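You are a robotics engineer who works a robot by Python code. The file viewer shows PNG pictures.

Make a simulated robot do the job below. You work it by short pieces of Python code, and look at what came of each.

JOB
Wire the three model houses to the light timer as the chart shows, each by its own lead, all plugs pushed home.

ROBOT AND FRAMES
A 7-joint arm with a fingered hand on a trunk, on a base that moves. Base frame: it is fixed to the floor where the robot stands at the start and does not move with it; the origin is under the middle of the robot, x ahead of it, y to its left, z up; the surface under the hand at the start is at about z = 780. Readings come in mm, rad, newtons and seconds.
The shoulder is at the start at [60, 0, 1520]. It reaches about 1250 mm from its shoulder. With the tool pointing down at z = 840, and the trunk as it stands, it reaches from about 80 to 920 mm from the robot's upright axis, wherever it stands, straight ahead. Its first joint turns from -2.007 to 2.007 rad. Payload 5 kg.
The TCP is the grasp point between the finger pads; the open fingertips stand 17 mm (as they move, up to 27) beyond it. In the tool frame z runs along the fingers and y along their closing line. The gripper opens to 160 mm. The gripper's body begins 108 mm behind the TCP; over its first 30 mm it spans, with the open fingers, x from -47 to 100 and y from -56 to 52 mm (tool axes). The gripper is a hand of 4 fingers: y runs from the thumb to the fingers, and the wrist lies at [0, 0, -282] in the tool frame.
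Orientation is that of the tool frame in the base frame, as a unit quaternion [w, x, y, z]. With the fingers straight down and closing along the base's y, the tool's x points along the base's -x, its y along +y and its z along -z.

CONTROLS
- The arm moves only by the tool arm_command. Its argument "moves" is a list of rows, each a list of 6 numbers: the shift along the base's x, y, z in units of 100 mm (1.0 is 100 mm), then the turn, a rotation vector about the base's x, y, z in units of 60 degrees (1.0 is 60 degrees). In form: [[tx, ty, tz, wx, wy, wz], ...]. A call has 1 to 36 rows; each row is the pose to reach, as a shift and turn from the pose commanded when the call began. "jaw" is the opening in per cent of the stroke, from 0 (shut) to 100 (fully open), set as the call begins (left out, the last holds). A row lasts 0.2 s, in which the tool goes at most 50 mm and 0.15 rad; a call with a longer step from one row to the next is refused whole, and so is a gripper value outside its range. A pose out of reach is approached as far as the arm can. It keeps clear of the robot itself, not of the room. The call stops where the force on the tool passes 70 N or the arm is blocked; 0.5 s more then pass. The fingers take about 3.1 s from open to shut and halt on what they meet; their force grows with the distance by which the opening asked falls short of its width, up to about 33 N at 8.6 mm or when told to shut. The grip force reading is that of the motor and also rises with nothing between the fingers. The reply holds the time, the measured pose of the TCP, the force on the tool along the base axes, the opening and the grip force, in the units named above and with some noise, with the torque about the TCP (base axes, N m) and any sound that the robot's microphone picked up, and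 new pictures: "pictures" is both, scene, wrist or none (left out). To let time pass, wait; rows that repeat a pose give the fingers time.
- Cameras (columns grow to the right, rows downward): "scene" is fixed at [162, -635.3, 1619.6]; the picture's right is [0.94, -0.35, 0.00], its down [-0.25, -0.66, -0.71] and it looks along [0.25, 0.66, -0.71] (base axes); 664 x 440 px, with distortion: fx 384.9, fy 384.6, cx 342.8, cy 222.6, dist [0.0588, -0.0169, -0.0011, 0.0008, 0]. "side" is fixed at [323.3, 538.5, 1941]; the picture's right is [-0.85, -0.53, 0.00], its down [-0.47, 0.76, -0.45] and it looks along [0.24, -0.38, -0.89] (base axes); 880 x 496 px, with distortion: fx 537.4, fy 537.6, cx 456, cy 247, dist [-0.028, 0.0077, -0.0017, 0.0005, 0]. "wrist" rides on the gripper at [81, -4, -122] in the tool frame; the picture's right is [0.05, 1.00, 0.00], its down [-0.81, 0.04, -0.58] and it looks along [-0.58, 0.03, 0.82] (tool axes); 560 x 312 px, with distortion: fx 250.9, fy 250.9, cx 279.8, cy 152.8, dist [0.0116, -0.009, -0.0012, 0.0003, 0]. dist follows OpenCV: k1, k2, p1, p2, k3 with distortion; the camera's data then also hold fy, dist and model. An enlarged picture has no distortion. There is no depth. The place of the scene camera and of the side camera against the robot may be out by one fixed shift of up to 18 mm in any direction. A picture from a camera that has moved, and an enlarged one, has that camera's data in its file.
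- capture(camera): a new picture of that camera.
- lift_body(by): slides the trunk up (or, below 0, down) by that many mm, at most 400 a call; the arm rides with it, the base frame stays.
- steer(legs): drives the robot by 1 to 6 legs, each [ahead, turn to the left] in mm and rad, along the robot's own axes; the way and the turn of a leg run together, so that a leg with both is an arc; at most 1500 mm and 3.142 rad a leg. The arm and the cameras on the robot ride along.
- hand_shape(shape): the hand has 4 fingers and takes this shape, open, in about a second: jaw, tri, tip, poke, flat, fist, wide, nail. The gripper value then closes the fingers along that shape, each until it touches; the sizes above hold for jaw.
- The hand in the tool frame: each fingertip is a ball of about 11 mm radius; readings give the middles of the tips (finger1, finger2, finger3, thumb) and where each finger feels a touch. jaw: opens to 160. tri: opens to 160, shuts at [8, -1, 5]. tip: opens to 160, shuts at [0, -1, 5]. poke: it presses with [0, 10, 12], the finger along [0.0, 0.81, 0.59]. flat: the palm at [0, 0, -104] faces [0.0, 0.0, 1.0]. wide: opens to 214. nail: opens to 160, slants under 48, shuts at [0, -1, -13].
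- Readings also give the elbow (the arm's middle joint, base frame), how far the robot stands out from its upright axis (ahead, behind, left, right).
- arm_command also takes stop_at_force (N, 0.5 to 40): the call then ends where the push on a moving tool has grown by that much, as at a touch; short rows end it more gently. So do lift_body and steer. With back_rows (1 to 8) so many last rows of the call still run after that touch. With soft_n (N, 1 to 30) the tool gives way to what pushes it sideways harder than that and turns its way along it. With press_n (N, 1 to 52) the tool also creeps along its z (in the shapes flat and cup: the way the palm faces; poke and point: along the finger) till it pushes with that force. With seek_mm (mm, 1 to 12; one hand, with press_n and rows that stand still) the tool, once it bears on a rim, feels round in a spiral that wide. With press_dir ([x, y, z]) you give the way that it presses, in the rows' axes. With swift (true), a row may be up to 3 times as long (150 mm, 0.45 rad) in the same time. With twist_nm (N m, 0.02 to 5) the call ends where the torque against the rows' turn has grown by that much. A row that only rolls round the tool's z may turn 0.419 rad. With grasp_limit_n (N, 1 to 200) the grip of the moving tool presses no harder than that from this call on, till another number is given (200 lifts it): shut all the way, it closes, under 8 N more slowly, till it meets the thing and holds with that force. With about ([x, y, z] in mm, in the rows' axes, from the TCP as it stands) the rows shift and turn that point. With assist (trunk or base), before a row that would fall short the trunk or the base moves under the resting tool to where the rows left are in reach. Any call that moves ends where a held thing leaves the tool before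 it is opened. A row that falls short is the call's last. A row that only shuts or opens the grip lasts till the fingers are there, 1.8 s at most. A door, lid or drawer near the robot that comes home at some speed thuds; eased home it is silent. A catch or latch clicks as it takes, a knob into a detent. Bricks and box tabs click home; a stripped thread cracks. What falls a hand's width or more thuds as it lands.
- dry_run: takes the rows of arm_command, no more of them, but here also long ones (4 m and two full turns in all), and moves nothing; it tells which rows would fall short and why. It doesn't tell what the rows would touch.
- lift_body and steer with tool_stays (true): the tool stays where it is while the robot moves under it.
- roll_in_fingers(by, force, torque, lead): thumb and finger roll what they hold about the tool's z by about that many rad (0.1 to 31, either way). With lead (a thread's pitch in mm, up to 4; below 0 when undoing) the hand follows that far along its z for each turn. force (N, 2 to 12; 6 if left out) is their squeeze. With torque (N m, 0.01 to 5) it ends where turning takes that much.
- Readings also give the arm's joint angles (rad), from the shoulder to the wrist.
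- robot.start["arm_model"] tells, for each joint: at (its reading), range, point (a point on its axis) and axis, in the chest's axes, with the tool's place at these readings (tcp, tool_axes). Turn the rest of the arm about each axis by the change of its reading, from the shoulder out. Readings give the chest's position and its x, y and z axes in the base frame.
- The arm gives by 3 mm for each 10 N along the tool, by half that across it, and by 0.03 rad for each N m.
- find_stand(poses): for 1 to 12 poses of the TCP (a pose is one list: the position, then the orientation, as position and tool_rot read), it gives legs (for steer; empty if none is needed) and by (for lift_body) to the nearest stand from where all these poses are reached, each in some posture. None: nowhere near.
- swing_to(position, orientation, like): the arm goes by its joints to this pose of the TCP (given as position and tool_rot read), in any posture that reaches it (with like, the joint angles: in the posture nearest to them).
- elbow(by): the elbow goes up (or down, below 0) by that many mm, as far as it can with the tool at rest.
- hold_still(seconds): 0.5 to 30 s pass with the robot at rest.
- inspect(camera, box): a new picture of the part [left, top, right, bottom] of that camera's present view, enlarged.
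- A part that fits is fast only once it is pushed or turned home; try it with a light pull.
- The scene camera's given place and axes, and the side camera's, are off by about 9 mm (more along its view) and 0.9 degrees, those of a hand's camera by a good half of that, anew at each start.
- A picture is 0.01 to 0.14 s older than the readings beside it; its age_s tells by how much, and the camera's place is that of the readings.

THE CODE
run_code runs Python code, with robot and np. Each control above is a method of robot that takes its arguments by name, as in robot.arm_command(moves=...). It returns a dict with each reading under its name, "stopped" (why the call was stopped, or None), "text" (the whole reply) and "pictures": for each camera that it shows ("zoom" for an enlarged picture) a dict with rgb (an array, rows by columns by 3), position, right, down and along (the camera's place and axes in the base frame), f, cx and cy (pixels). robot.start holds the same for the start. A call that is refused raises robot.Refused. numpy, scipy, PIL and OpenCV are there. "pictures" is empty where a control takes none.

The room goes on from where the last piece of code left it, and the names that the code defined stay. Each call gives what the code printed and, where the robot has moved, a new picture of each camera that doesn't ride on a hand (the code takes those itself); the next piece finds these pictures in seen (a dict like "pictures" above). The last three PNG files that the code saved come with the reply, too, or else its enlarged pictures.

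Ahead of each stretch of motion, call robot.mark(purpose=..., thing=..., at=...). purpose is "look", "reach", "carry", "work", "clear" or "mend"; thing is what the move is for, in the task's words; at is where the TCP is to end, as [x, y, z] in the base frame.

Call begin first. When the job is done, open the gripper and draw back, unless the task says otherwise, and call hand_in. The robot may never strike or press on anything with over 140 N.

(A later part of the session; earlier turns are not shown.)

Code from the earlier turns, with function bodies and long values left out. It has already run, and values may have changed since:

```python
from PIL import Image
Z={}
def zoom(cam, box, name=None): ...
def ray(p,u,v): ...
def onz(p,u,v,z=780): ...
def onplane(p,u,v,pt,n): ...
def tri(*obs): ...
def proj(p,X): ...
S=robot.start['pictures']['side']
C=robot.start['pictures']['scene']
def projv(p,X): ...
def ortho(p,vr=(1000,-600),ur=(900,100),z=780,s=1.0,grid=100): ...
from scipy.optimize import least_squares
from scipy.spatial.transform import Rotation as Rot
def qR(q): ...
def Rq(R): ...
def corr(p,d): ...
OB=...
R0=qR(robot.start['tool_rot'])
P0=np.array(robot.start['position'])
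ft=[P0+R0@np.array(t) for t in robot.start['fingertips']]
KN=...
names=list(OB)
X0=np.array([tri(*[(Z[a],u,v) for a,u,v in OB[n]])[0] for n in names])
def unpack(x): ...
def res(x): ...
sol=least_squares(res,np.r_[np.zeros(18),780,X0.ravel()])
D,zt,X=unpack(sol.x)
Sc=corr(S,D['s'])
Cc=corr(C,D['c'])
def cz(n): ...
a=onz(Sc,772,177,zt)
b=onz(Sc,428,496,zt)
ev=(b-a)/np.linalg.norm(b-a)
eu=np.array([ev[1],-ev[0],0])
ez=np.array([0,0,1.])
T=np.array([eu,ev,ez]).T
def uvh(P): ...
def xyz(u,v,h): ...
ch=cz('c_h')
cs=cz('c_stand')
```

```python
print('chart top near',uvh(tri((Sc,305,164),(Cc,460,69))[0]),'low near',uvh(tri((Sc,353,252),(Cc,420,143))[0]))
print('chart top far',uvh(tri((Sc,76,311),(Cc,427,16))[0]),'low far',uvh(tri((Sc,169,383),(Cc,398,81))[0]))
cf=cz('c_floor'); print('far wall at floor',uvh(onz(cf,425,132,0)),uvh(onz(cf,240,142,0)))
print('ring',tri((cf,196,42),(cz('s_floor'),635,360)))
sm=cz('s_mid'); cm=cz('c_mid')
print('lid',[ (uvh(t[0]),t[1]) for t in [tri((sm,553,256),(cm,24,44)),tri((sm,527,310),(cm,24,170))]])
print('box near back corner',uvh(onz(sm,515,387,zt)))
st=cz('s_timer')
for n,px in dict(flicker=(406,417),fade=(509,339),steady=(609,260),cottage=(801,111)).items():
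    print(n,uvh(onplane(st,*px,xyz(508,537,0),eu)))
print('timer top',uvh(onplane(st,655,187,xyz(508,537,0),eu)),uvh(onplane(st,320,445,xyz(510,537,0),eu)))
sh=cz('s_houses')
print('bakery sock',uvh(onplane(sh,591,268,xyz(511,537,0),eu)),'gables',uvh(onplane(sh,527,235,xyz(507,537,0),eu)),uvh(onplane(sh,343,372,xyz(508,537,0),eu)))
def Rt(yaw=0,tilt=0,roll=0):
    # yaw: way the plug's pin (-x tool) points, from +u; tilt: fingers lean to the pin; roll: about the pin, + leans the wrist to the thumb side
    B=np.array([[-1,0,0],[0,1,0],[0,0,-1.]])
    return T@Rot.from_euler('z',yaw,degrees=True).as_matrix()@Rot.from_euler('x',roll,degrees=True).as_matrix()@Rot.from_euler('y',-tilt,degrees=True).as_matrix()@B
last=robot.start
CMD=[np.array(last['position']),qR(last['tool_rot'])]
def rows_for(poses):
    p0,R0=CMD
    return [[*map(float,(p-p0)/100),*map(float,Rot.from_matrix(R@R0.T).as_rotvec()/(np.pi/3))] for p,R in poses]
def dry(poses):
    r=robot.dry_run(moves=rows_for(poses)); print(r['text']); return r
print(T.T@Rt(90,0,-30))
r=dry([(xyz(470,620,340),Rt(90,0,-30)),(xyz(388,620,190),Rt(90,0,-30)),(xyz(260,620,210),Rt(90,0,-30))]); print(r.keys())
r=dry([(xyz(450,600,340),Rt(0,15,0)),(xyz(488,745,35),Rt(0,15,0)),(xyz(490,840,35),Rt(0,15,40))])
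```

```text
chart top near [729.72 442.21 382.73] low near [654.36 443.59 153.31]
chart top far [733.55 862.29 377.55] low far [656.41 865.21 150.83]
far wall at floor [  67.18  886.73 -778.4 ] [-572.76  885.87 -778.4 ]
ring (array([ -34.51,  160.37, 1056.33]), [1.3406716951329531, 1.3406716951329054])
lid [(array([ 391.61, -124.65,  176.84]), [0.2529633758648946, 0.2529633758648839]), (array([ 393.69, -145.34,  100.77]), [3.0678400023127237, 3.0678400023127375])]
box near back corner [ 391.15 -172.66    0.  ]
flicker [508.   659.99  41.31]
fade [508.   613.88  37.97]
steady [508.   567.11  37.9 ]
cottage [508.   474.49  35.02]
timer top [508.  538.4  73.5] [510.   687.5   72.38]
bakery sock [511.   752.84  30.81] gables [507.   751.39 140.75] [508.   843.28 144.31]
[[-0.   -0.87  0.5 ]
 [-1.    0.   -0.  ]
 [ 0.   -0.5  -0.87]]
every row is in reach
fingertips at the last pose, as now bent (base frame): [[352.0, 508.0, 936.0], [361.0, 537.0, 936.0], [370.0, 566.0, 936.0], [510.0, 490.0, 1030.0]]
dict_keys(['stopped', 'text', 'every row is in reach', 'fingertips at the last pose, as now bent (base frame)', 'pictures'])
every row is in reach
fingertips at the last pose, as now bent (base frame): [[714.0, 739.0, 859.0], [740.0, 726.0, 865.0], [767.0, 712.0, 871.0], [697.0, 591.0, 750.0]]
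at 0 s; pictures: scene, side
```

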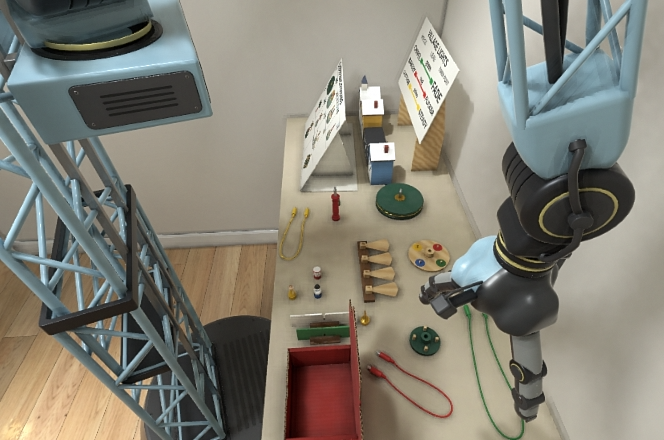

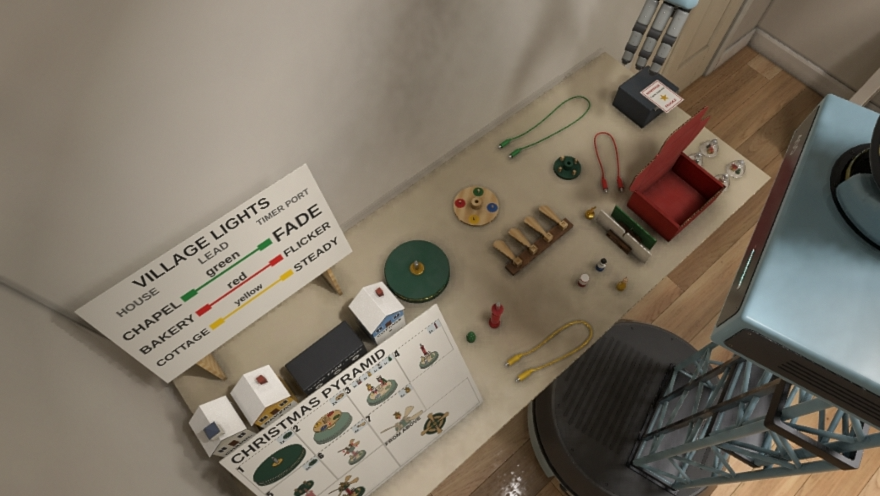

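```python
from scipy.interpolate import PchipInterpolator
from scipy.spatial.transform import Slerp
def pose_of(r): return np.array(r['position'],float), qR(r['tool_rot'])
def show(r):
    p,R=pose_of(r)
    print('t',r['time'],'stop',r['stopped'],'uvh',uvh(p).round(1),'F',(T.T@np.array(r['wrist_force'])).round(1),'Tq',(T.T@np.array(r['torque'])).round(2),'open',r['opening'],'ff',r['finger_force'],'q',r['joint angles'],'elbow',uvh(r['elbow']).round(0))
def path(wps,step=42,astep=0.12,ease=True):
    P=[CMD[0]]+[np.array(w[0],float) for w in wps]; Rs=[CMD[1]]+[w[1] for w in wps]
    c=[0]
    for i in range(1,len(P)):
        c.append(c[-1]+max(np.linalg.norm(P[i]-P[i-1])/step,Rot.from_matrix(Rs[i]@Rs[i-1].T).magnitude()/astep,1e-3))
    c=np.array(c); f=PchipInterpolator(c,np.array(P)); sl=Slerp(c,Rot.from_matrix(np.array(Rs)))
    # dense resample by true cost
    s=np.linspace(0,c[-1],600); Pd=f(s); Rd=sl(s)
    dc=np.maximum(np.linalg.norm(np.diff(Pd,axis=0),axis=1)/step,(Rd[1:]*Rd[:-1].inv()).magnitude()/astep)+1e-9
    cc=np.r_[0,np.cumsum(dc)]; L=cc[-1]
    if ease and L>1.5:
        n=int(np.ceil(L+1.3)); w=np.ones(n); w[0]=0.5; w[-1]=0.35
        if n>4: w[-2]=0.75
        while L/w.sum()>1.02:
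            w=np.insert(w,1,1.0)
    else:
        w=np.ones(max(1,int(np.ceil(L))))
    t=np.cumsum(w)/w.sum()*L; ss=np.clip(np.interp(t,cc,s),0,c[-1])
    return [(f(x),sl(x).as_matrix()) for x in ss]
LOG=[]
def run(poses,**kw):
    global last
    r=None
    for i in range(0,len(poses),36):
        ch=poses[i:i+36]
        k=dict(kw)
        if i+36<len(poses): k.pop('pictures',None)
        r=robot.arm_command(moves=rows_for(ch),**k); last=r
        p,R=pose_of(r)
        if r['stopped'] or 'press_n' in kw or 'soft_n' in kw: CMD[:]=[p,R]
        else: CMD[:]=[np.array(ch[-1][0]),ch[-1][1]]
        if r['stopped']: break
    show(r); print('   cmd-meas',(T.T@(CMD[0]-p)).round(1),np.degrees(Rot.from_matrix(CMD[1]@R.T).as_rotvec()).round(2))
    return r
def go(wps,step=42,astep=0.12,ease=True,**kw): return run(path(wps,step,astep,ease),**kw)
def save(p,name,scale=1):
    im=Image.fromarray(p['rgb'])
    if scale!=1: im=im.resize((int(im.width*scale),int(im.height*scale)),Image.LANCZOS)
    im.save(name)
Rs=Rt(90-2.4,0,30); print(T.T@Rs)
wps=[(xyz(510,280,372),Rt(65,0,20)),(xyz(465,620,323),Rs)]
ps=path(wps); print(len(ps)); r=dry(ps)
if r.get('every row is in reach') is not None or 'every row is in reach' in r['text']:
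    robot.mark(purpose='reach',thing='pyramid instruction stand in front of the sockets',at=list(map(float,wps[-1][0])))
    r=run(ps,jaw=45,pictures='wrist'); Z['w1']=r['pictures']['wrist']; save(Z['w1'],'w.png',2)
    print(r['text'])
```

```text
[[-0.04 -0.87 -0.5 ]
 [-1.    0.04  0.02]
 [ 0.    0.5  -0.87]]
24
every row is in reach
fingertips at the last pose, as now bent (base frame): [[541.0, 453.0, 1139.0], [551.0, 481.0, 1139.0], [561.0, 509.0, 1139.0], [701.0, 427.0, 1051.0]]
t 5.4 stop None uvh [463.9 621.3 320.8] F [-0.3 -0.2 -0.7] Tq [-0.   -0.03  0.03] open 71.4 ff 0.0 q [-0.11, 1.354, 0.778, 1.25, -0.426, 1.1, -2.035] elbow [500. 245. 821.]
   cmd-meas [ 1.1 -1.3  2.2] [ 0.01 -0.13 -0.04]
time: 5.4
position: [627.5, 455.4, 1099.2]
tool_rot: [-0.15, -0.556, 0.789, 0.212]
wrist_force: [-0.3, -0.1, -0.7]
torque: [-0.01, -0.03, 0.03]
opening: 71.4
finger_force: 0.0
shape: jaw
fingertips: [[30.3, 46.7, 5.8], [0.1, 46.7, 6.0], [-29.9, 47.0, 6.4], [0.0, -48.8, 4.0]]
joint angles: [-0.11, 1.354, 0.778, 1.25, -0.426, 1.1, -2.035]
elbow: [550.5, 85.4, 1599.2]
joints allow a turn about the tool's z of: [5.76, -1.222]
trunk travel left (down, up): [-875.0, 115.0]
robot x, y, heading: [3.4, -1.6, -0.001]
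stands out: [829.0, 310.0, 515.0, 350.0]
chest position: [1.2, 0.6, 1520.7]
chest axes: [[1.0, 0.0, 0.0], [0.0, 1.0, 0.0], [0.0, 0.0, 1.0]]
at 5 s; pictures: scene, side, w.png
```

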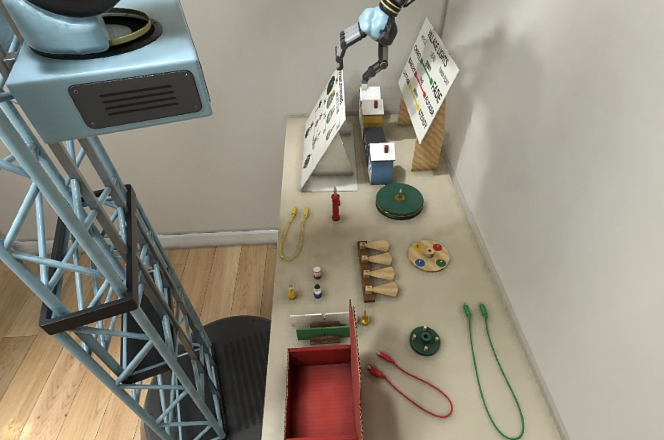

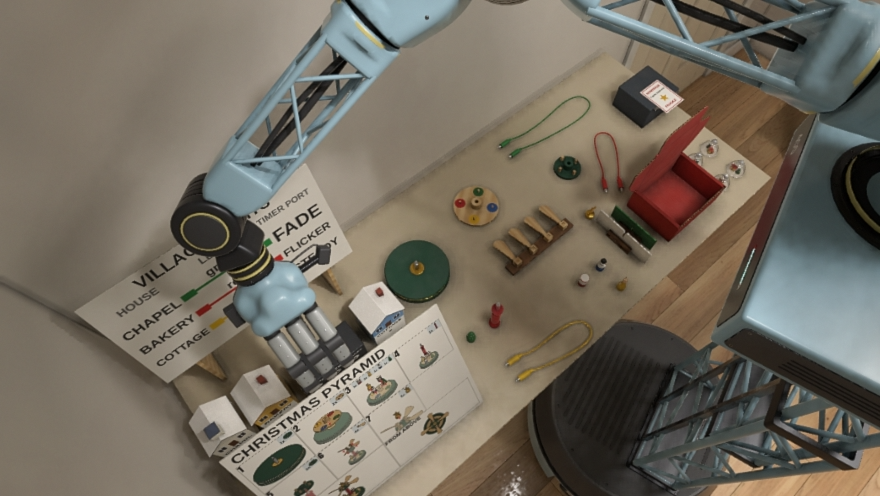

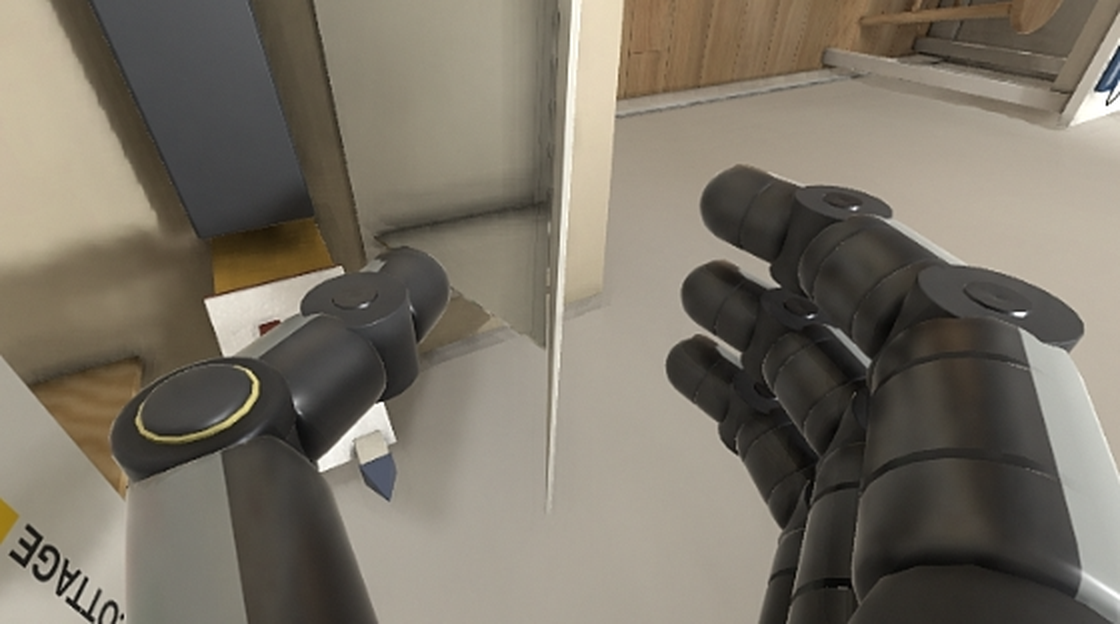

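```python
zoom('scene',[320,0,420,110],'c_hand1')
w=Z['w1']; p,R=pose_of(last)
for px in [(576/2,10/2),(562/2,250/2),(549/2,505/2)]:
    X=onplane(w,*px,xyz(430,620,262),R[:,2]); print(uvh(X),R.T@(X-p))
X,e=tri((w,549/2,514/2),(cz('s_houses'),332,461),(cz('c_h'),293,23)); print('far top',uvh(X),e)
X,e=tri((w,391/2,500/2),(cz('s_houses'),303,335),(cz('c_h'),360,70)); print('steeple',uvh(X),e)
print('table front edge',uvh(onz(w,620/2,5/2,zt)),uvh(onz(w,603/2,285/2,zt)))
print('plate back',uvh(onz(w,316/2,5/2,zt+3)),uvh(onz(w,362/2,260/2,zt+3)))
print('sheet foot',uvh(onz(w,556/2,10/2,zt+3)),uvh(onz(w,548/2,200/2,zt+3)))
print('timer front',uvh(onz(w,248/2,5/2,zt+73)),uvh(onz(w,314/2,215/2,zt+73)))
print(w['position'],R.T@(w['position']-p), R.T@np.array([w['right'],w['down'],w['along']]).T)
zoom('wrist',[160,0,400,280],'w1z')
```

```text
[423.77 556.53 264.16] [66.28  3.89 67.82]
[427.16 645.44 264.23] [-22.69   4.21  67.82]
[433.26 832.62 264.98] [-209.96    6.05   67.82]
far top [437.29 832.11 265.26] [5.042323282224023, 2.360885336591443, 5.72060739857534]
steeple [518.24 838.01 198.8 ] [7.439653411950617, 5.738783746338366, 4.653251676525398]
table front edge [213.91 587.48   0.  ] [207.3  892.19   0.  ]
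plate back [468.06 578.19   3.  ] [479.91 774.65   3.  ]
sheet foot [281.68 588.32   3.  ] [288.91 757.67   3.  ]
timer front [511.07 570.07  73.  ] [509.9  692.97  73.  ]
[ 659.4  356.6 1203.8] [  82.43   -2.27 -122.15] [[ 0.05 -0.81 -0.58]
 [ 1.    0.04  0.03]
 [ 0.   -0.58  0.82]]
at 5 s; pictures: 029_zoom.png, 030_zoom.png
```

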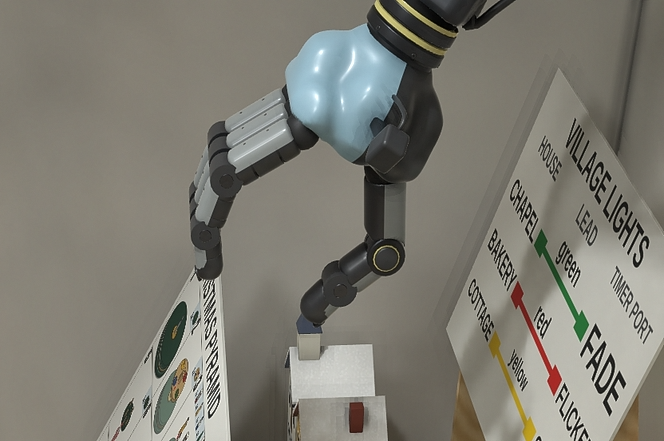

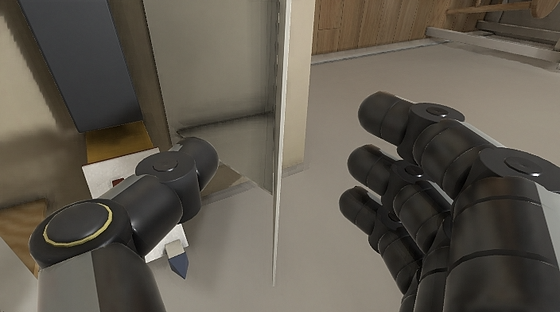

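```python
p,R=pose_of(last)
tgt=CMD[0]+Rs@np.array([1.0,4.0,148])
robot.mark(purpose='reach',thing='pyramid instruction stand in front of the sockets',at=list(map(float,tgt)))
r=go([(tgt,Rs)],step=35,jaw=35,pictures='wrist'); Z['w2']=r['pictures']['wrist']
if not r['stopped']:
    r=run([(tgt,Rs)],jaw=0,pictures='wrist'); print(r['text']); Z['w3']=r['pictures']['wrist']; save(Z['w3'],'w.png',2)
```

```text
t 7.1 stop None uvh [387.1 621.2 196. ] F [0.1 0.4 0.4] Tq [ 0.02 -0.03  0.  ] open 54.6 ff 0.0 q [-0.18, 1.491, 0.719, 1.292, -0.471, 0.902, -2.0] elbow [486. 276. 751.]
   cmd-meas [0.4 1.1 0.8] [-0.16 -0.08 -0.09]
t 10.0 stop None uvh [386.  621.  194.8] F [-0.7  0.1 -0.1] Tq [ 0.02  0.04 -0.01] open 2.5 ff 32.9 q [-0.18, 1.492, 0.719, 1.292, -0.471, 0.902, -2.002] elbow [487. 276. 749.]
   cmd-meas [1.5 1.2 2. ] [-0.16 -0.08 -0.09]
time: 10.0
position: [553.1, 478.3, 973.2]
tool_rot: [-0.149, -0.557, 0.789, 0.213]
wrist_force: [-0.6, 0.3, -0.1]
mean force: [0.01, -0.1, -0.05]
torque: [0.03, 0.03, -0.01]
opening: 2.5
finger_force: 32.9
shape: jaw
fingertips: [[30.2, 8.2, 4.8], [0.3, 9.0, 4.6], [-30.2, 8.6, 5.3], [-0.2, -12.3, 2.9]]
touch: [[30.6, 0.5, 5.1], [-0.3, 0.3, 4.7], [-29.2, -0.3, 4.4], [-0.2, -3.2, 2.9]]
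joint angles: [-0.18, 1.492, 0.719, 1.292, -0.471, 0.902, -2.002]
elbow: [547.0, 118.7, 1527.8]
joints allow a turn about the tool's z of: [5.934, -1.222]
trunk travel left (down, up): [-875.0, 115.0]
robot x, y, heading: [3.4, -1.6, -0.001]
stands out: [754.0, 310.0, 531.0, 350.0]
chest position: [1.5, 1.0, 1520.7]
chest axes: [[1.0, 0.0, -0.0002], [0.0, 1.0, -0.0003], [0.0002, 0.0003, 1.0]]
at 10 s; pictures: scene, side, w.png
```

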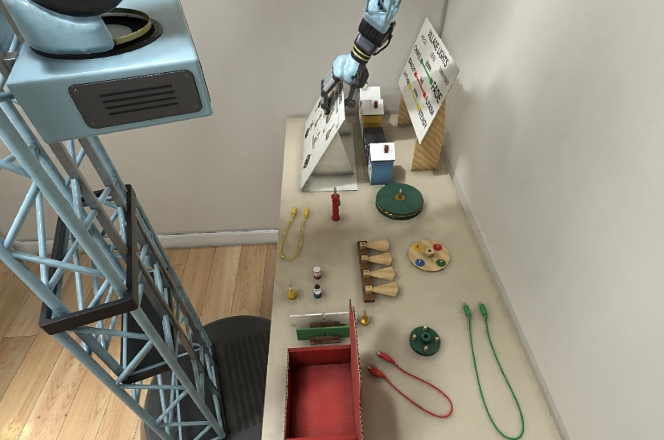

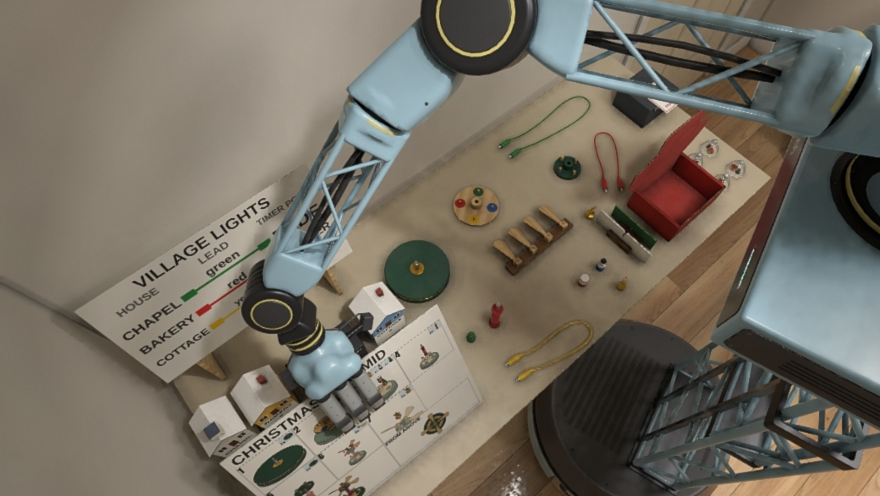

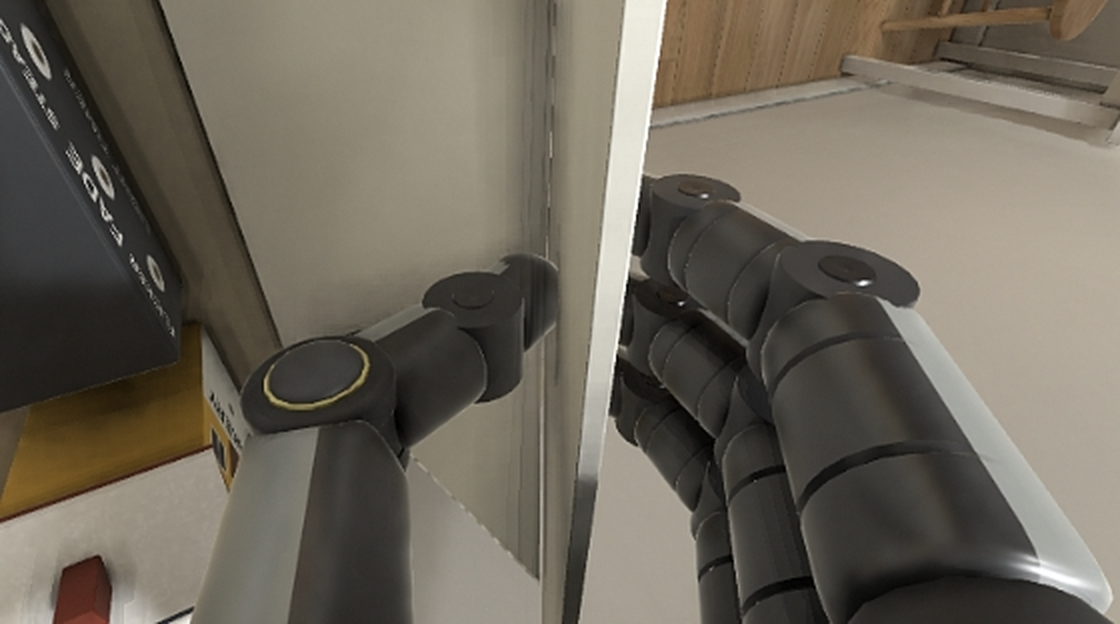

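```python
Pg=CMD[0].copy()
tgt=Pg+T@np.array([-5,0,15])
robot.mark(purpose='carry',thing='pyramid instruction stand in front of the sockets',at=list(map(float,tgt)))
r=go([(tgt,Rs)],step=5,ease=False,stop_at_force=14,pictures='wrist'); print(r['text']); save(r['pictures']['wrist'],'w.png',2)
save(zoom('scene',[280,60,420,210]),'z.png')
```

```text
t 11.6 stop None uvh [382.3 622.3 210.5] F [ 0.5 -0.4 -2.2] Tq [ 0.02 -0.03 -0.02] open 2.0 ff 33.0 q [-0.175, 1.464, 0.723, 1.323, -0.466, 0.899, -1.986] elbow [487. 272. 765.]
   cmd-meas [ 0.3 -0.   1.3] [-0.16 -0.08 -0.09]
time: 11.6
position: [549.9, 480.6, 988.9]
tool_rot: [-0.149, -0.557, 0.789, 0.213]
wrist_force: [0.4, -0.5, -2.2]
torque: [0.01, -0.03, -0.02]
opening: 2.0
finger_force: 33.0
shape: jaw
fingertips: [[30.2, 8.2, 4.8], [0.3, 9.0, 4.6], [-30.2, 8.6, 5.3], [-0.2, -12.3, 2.9]]
touch: [[30.0, 0.6, 3.9], [-0.2, 0.6, 3.6], [-29.4, -1.0, 4.2], [0.3, -2.6, 4.6]]
joint angles: [-0.175, 1.464, 0.723, 1.323, -0.466, 0.899, -1.986]
elbow: [545.9, 114.8, 1543.3]
joints allow a turn about the tool's z of: [5.934, -1.222]
trunk travel left (down, up): [-875.0, 115.0]
robot x, y, heading: [3.4, -1.6, -0.001]
stands out: [750.0, 310.0, 532.0, 350.0]
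chest position: [1.5, 1.1, 1520.7]
chest axes: [[1.0, 0.0, -0.0002], [0.0, 1.0, -0.0003], [0.0002, 0.0003, 1.0]]
at 12 s; pictures: scene, side, w.png, z.png
```

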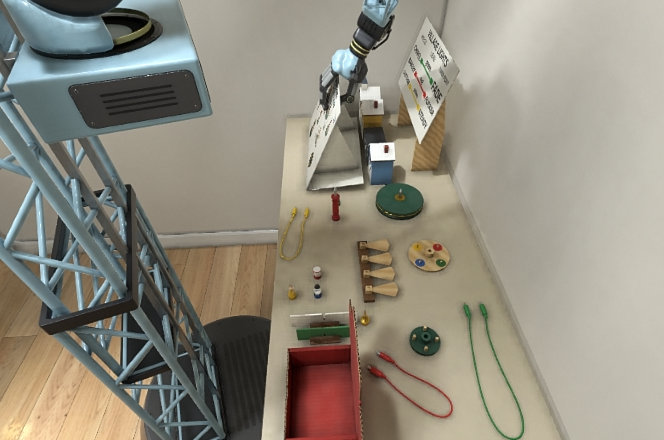

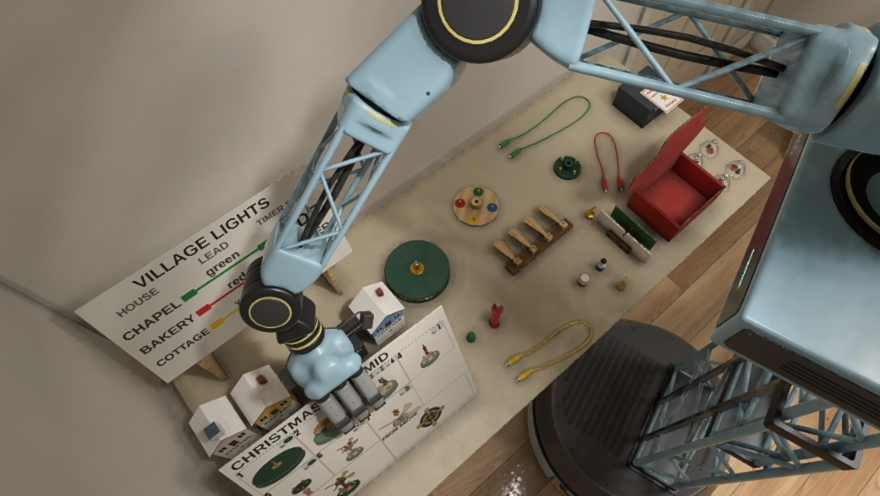

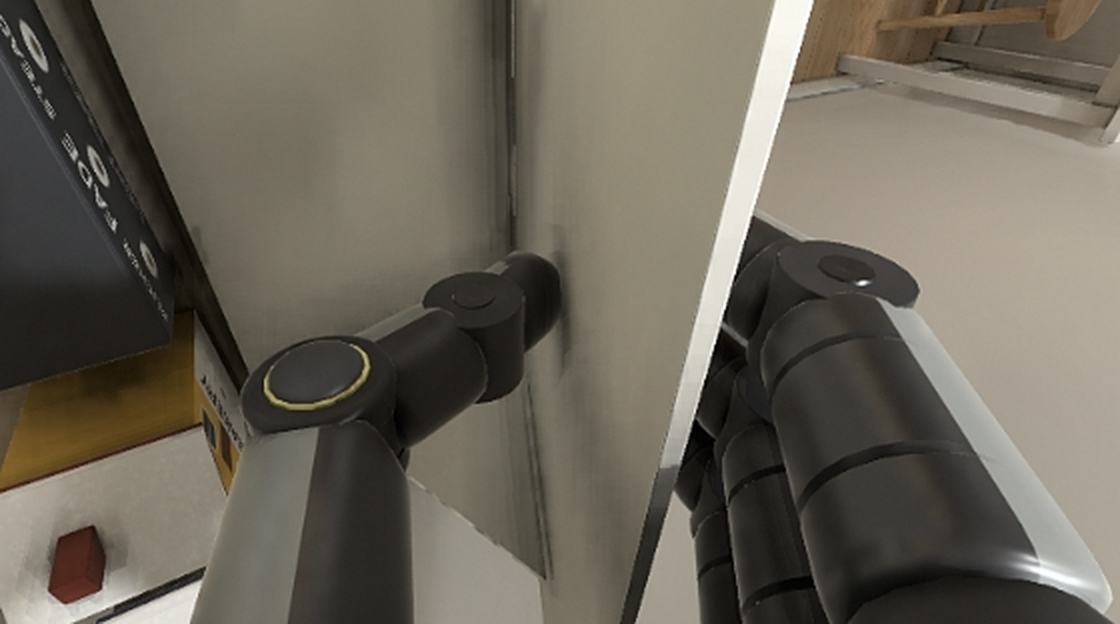

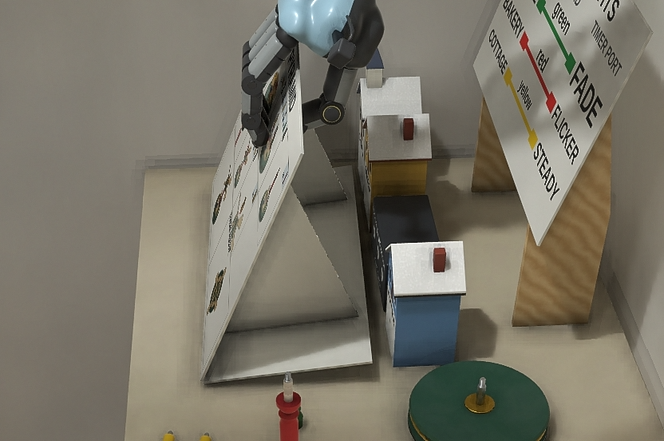

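```python
wps=[(xyz(325,621,240),Rt(87,0,30)),(xyz(255,620,250),Rt(68,0,30)),(xyz(225,620,250),Rt(0,0,30)),(xyz(240,620,245),Rt(-68,0,30)),(xyz(258,620,232),Rt(-90,0,30))]
ps=path(wps,step=25,astep=0.105); print(len(ps))
def corners(p,R):
    ax=R[:,0].copy(); ax[2]=0; ax/=np.linalg.norm(ax); bk=np.cross(ez,ax)
    return np.array([uvh(p+s*215*ax+b*bk) for s in(-1,1) for b in(-80,125)])
print(corners(*CMD))
cs_=np.array([corners(*q) for q in ps]); print(cs_[...,0].max(1).round(0)); print(cs_[...,1].min(),cs_[...,1].max())
r=dry(ps[1::2])
```

```text
34
[[311.64 840.41 211.83]
 [516.46 831.82 211.83]
 [293.63 410.78 211.83]
 [498.45 402.2  211.83]]
[506. 486. 464. 458. 451. 449. 457. 465. 472. 477. 480. 480. 479. 475.
 469. 461. 451. 441. 448. 453. 456. 456. 454. 451. 445. 436. 426. 414.
 401. 386. 371. 356. 344. 338.]
371.30353442032776 849.3975793228299
every row is in reach
fingertips at the last pose, as now bent (base frame): [[448.0, 541.0, 1009.0], [439.0, 512.0, 1009.0], [430.0, 484.0, 1009.0], [421.0, 518.0, 1001.0]]
at 12 s; pictures: scene, side
```

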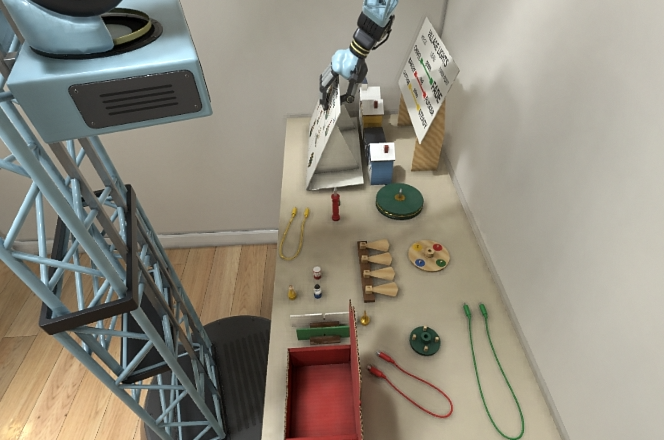

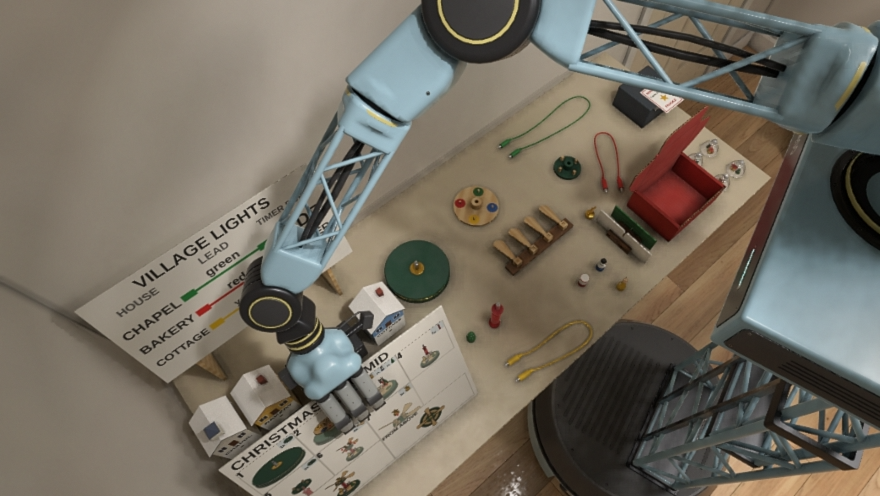

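```python
robot.mark(purpose='carry',thing='pyramid instruction stand, out of the way of the sockets',at=list(map(float,xyz(226,620,195))))
r=run(ps,pictures='wrist'); print(r['text']); Z['w4']=r['pictures']['wrist']; save(Z['w4'],'w.png',2)
save(zoom('scene',[240,60,400,210],'c_st2'),'z.png')
save(zoom('side',[220,300,540,496],'s_st2'),'z2.png')
```

```text
t 18.7 stop None uvh [258.5 619.2 230.4] F [ 0.5  0.5 -2.7] Tq [ 0.   -0.01  0.02] open 2.3 ff 32.7 q [-0.648, 1.299, 0.648, 1.808, 1.391, -1.096, -0.374] elbow [321. 431. 843.]
   cmd-meas [-0.5  0.8  1.6] [0.15 0.08 0.1 ]
time: 18.7
position: [430.8, 514.4, 1008.8]
tool_rot: [0.21, 0.778, 0.572, 0.153]
wrist_force: [0.6, 0.3, -2.7]
torque: [0.0, -0.01, 0.02]
opening: 2.3
finger_force: 32.7
shape: jaw
fingertips: [[30.5, 7.9, 5.6], [0.3, 9.0, 4.6], [-30.1, 6.5, 4.8], [-0.2, -12.3, 2.9]]
touch: [[29.9, 0.9, 4.3], [0.8, 0.3, 5.1], [-30.1, -0.7, 4.4], [-0.1, -2.4, 3.9]]
joint angles: [-0.648, 1.299, 0.648, 1.808, 1.391, -1.096, -0.374]
elbow: [434.1, 316.0, 1621.6]
joints allow a turn about the tool's z of: [3.665, -2.618]
trunk travel left (down, up): [-875.0, 115.0]
robot x, y, heading: [3.4, -1.6, -0.001]
stands out: [530.0, 310.0, 643.0, 350.0]
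chest position: [0.2, 1.7, 1521.7]
chest axes: [[1.0, 0.0, -0.0001], [0.0, 1.0, -0.0006], [0.0001, 0.0006, 1.0]]
at 19 s; pictures: scene, side, w.png, z.png, z2.png
```

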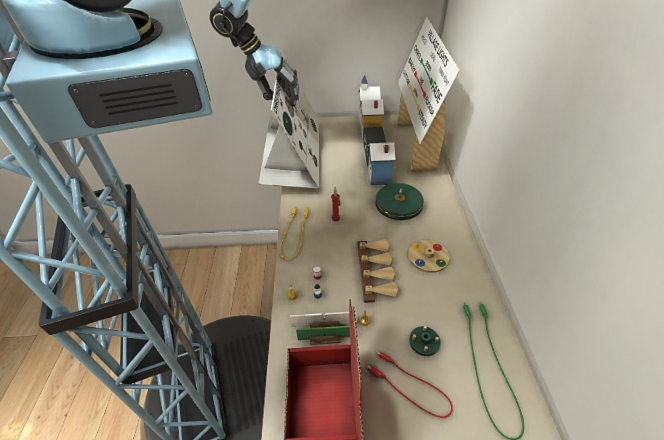

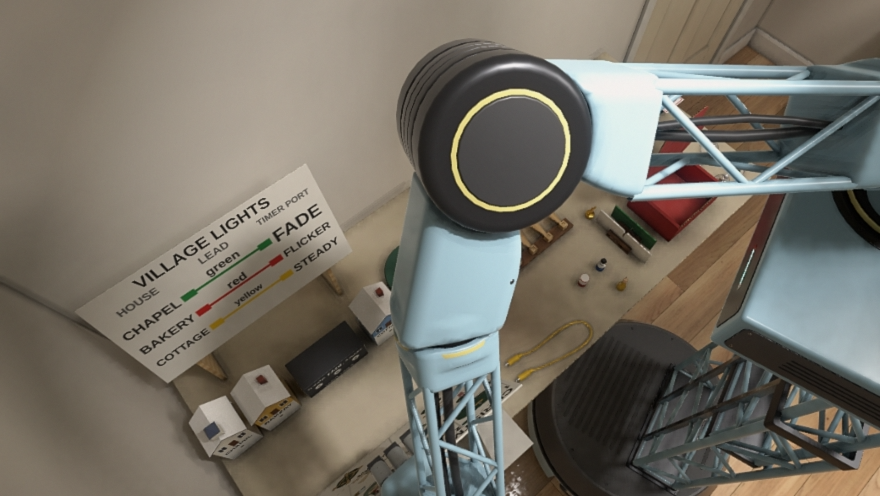

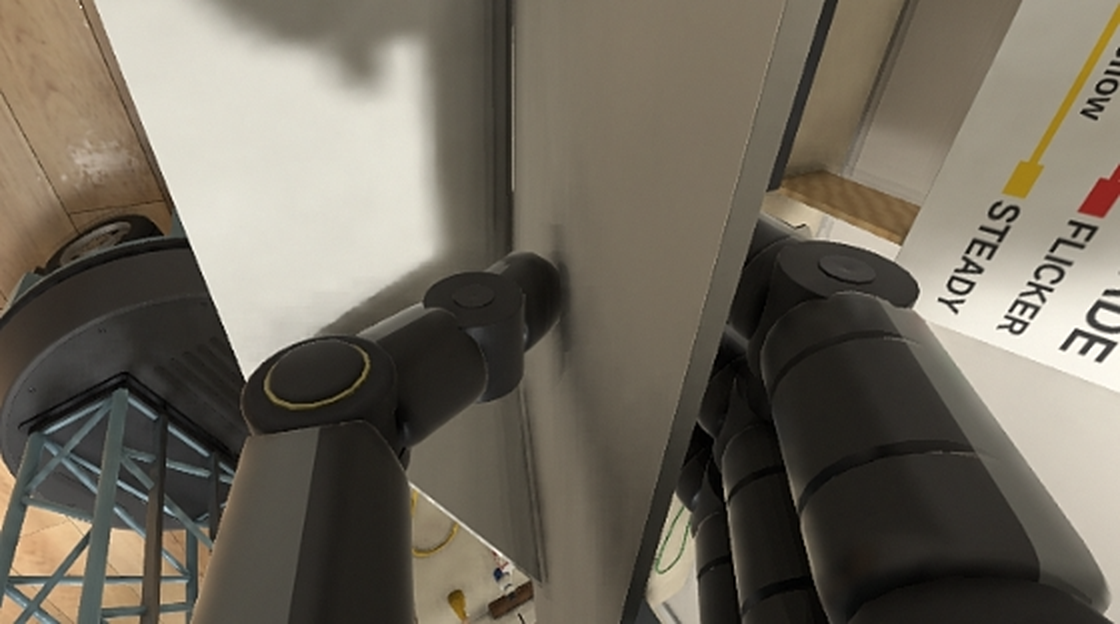

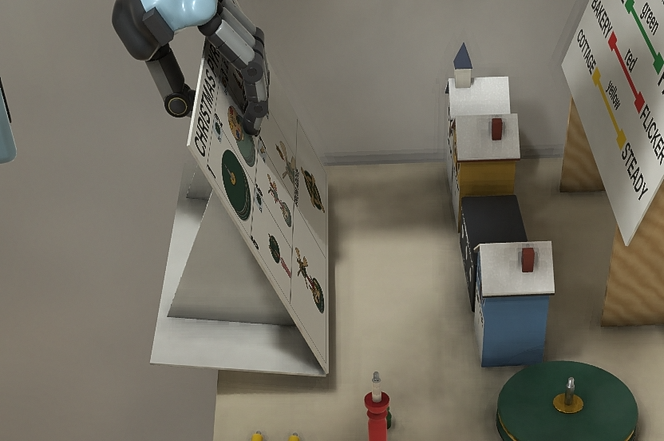

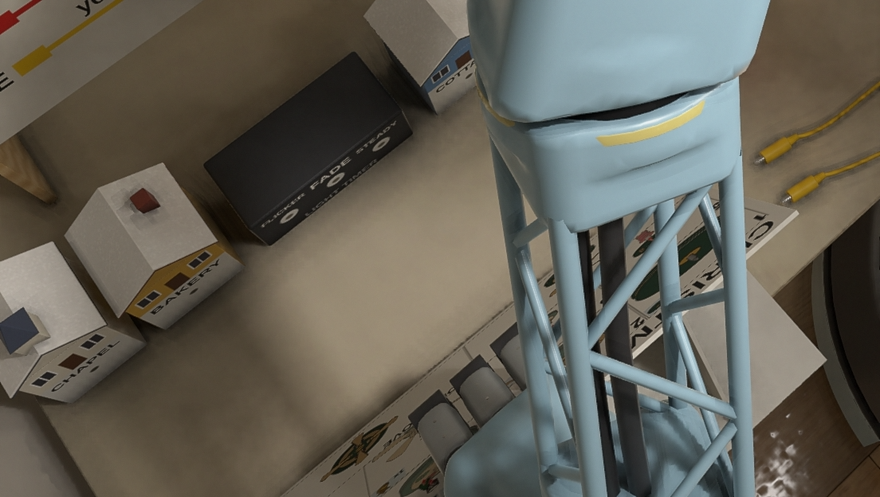

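```python
c=cz('c_st2')
for vv in (405,410,415):
    pts=[uvh(onplane(c,*px,xyz(0,vv,0),ev)) for px in [(327,375),(151,363),(188,145)]]
    print(vv,*pts, 'ang',np.degrees(np.arctan2(pts[1][2]-pts[0][2],pts[0][0]-pts[1][0])),np.linalg.norm(pts[1]-pts[0]),np.linalg.norm(pts[2]-pts[0]))
print('table edge',uvh(onz(c,218,372,zt)),uvh(onz(c,214,438,zt)))
s=cz('s_st2'); print(uvh(tri((c,188,145),(s,797,212))[0]),uvh(tri((c,151,363),(s,825,360))[0]))
print('feet',[uvh(onz(s,*px,zt)).round(0) for px in [(67,403),(146,343),(166,329),(241,270),(269,244),(412,133),(437,113)]])
print('socks',[uvh(onplane(s,*px,xyz(510,0,0),eu)).round(0) for px in [(94,370),(193,291),(290,217),(336,180),(381,143)]])
h=robot.hold_still(seconds=0.5) if False else None
```

```text
405 [331.02 405.    23.55] [143.3  405.    52.24] [218.4  405.   307.81] ang 8.688217832691825 189.8959048940937 305.7512364185873
410 [330.9  410.    19.28] [142.21 410.    48.11] [217.7  410.   305.01] ang 8.688217832691818 190.88402079222575 307.3422009933485
415 [330.78 415.    15.  ] [141.11 415.    43.98] [216.99 415.   302.21] ang 8.688217832691878 191.87213669035785 308.93316556810987
table edge [206.87 446.76   0.  ] [207.57 338.21   0.  ]
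[218.2  401.51 309.67] [142.11 405.44  51.76]
feet [array([513., 882.,   0.]), array([511., 809.,   0.]), array([510., 791.,   0.]), array([510., 718.,   0.]), array([512., 688.,   0.]), array([510., 540.,   0.]), array([510., 513.,   0.])]
socks [array([510., 845.,  33.]), array([510., 753.,  35.]), array([510., 661.,  29.]), array([510., 614.,  31.]), array([510., 567.,  34.])]
at 19 s; pictures: none, as the robot has not moved
```

```python
Rp=Rt(-90,0,30)
arc=[xyz(330.5-222*np.sin(np.radians(a)),620,0.6+222*np.cos(np.radians(a))) for a in (19,22,25,27.9)]
robot.mark(purpose='carry',thing='pyramid instruction stand, out of the way of the sockets',at=list(map(float,arc[-1])))
r=go([(a,Rp) for a in arc],step=9,pictures='wrist'); print(r['text']); save(r['pictures']['wrist'],'w.png',2)
save(zoom('scene',[240,60,400,210],'c_st3'),'z.png')
```

```text
t 20.7 stop None uvh [225.3 619.8 195.9] F [-1.4  0.7 -0.4] Tq [ 0.02 -0.06  0.  ] open 2.2 ff 33.3 q [-0.695, 1.365, 0.648, 1.777, 1.365, -1.115, -0.325] elbow [305. 446. 810.]
   cmd-meas [1.3 0.2 0.9] [ 0.11  0.01 -0.07]
time: 20.7
position: [399.3, 524.9, 974.3]
tool_rot: [0.209, 0.777, 0.573, 0.153]
wrist_force: [-1.1, 1.1, -0.4]
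torque: [0.0, -0.06, 0.0]
opening: 2.2
finger_force: 33.3
shape: jaw
fingertips: [[29.6, 8.8, 5.5], [0.1, 7.0, 4.7], [-30.1, 6.5, 4.8], [-0.2, -12.3, 2.9]]
touch: [[31.1, 0.1, 4.9], [0.7, 0.1, 5.2], [-29.4, -1.4, 4.4], [-0.6, -2.9, 2.3]]
joint angles: [-0.695, 1.365, 0.648, 1.777, 1.365, -1.115, -0.325]
elbow: [423.2, 335.1, 1588.2]
joints allow a turn about the tool's z of: [3.491, -2.618]
trunk travel left (down, up): [-875.0, 115.0]
robot x, y, heading: [3.4, -1.6, -0.001]
stands out: [520.0, 310.0, 652.0, 350.0]
chest position: [0.6, 0.4, 1520.7]
chest axes: [[1.0, 0.0, 0.0], [0.0, 1.0, -0.0004], [0.0, 0.0004, 1.0]]
at 21 s; pictures: scene, side, w.png, z.png
```

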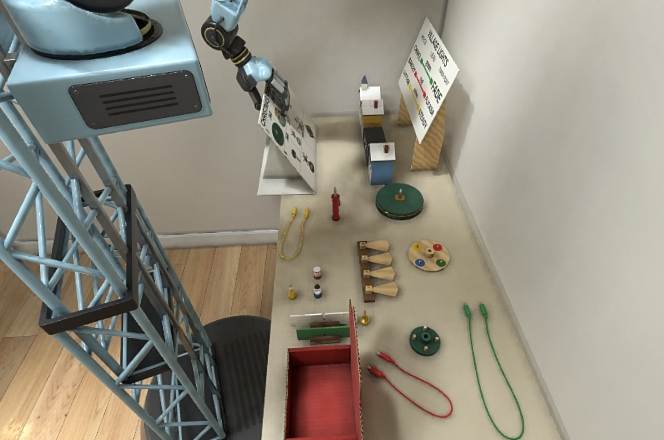

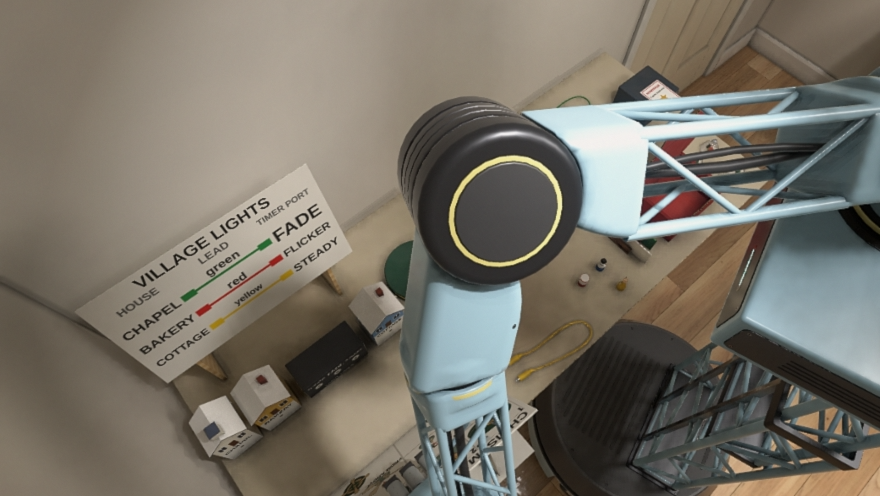

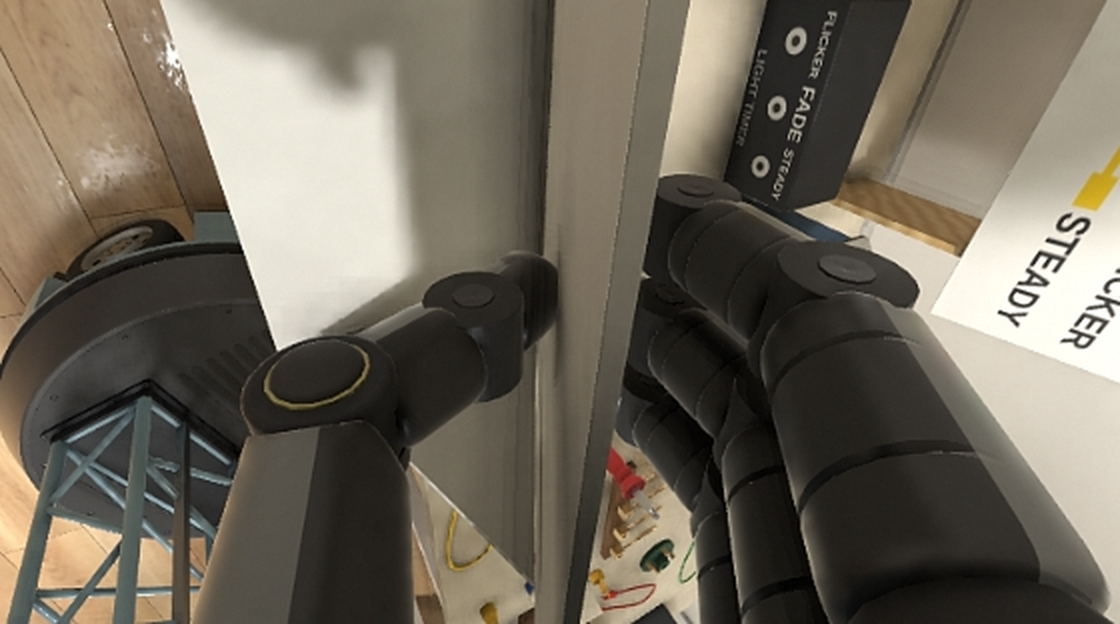

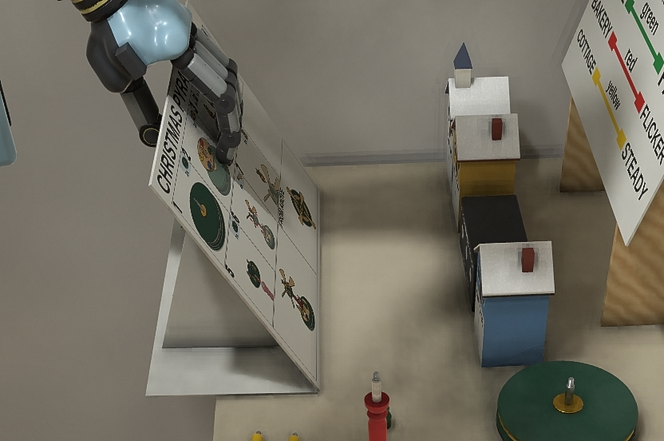

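```python
c=cz('c_st3'); print(uvh(onz(c,318,393,zt+1)),uvh(onz(c,146,395,zt+1)))
Pstand=CMD[0].copy()
tgt=Pstand-Rp[:,2]*135
robot.mark(purpose='clear',thing='pyramid instruction stand',at=list(map(float,tgt)))
r=run([(Pstand,Rp)],jaw=25); print(r['fingertips'], r.get('touch'))
if not r.get('touch'):
    r=go([(tgt,Rp)],step=35,pictures='wrist'); Z['w5']=r['pictures']['wrist']; save(Z['w5'],'w.png',2)
save(zoom('scene',[240,60,400,210],'c_st4'),'z.png')
```

```text
[319.77 401.48   1.  ] [128.89 412.     1.  ]
t 22.3 stop None uvh [225.  620.3 196.3] F [-0.1 -0.4  0.6] Tq [-0.03  0.   -0.01] open 40.5 ff 0.0 q [-0.693, 1.365, 0.648, 1.777, 1.365, -1.112, -0.326] elbow [307. 451. 810.]
   cmd-meas [ 1.6 -0.3  0.5] [-0.03 -0.23 -0.02]
[[29.2, 30.2, 6.2], [-0.7, 30.1, 6.8], [-29.8, 30.0, 5.9], [0.0, -32.2, 4.2]] None
t 24.0 stop None uvh [156.9 619.  314. ] F [-0.8 -0.2  0.4] Tq [0.01 0.   0.  ] open 40.8 ff 0.0 q [-0.728, 1.19, 0.771, 1.901, 1.534, -1.204, -0.325] elbow [276. 441. 898.]
   cmd-meas [ 2.2  1.  -0.3] [-0.03 -0.23 -0.02]
at 24 s; pictures: scene, side, w.png, z.png
```

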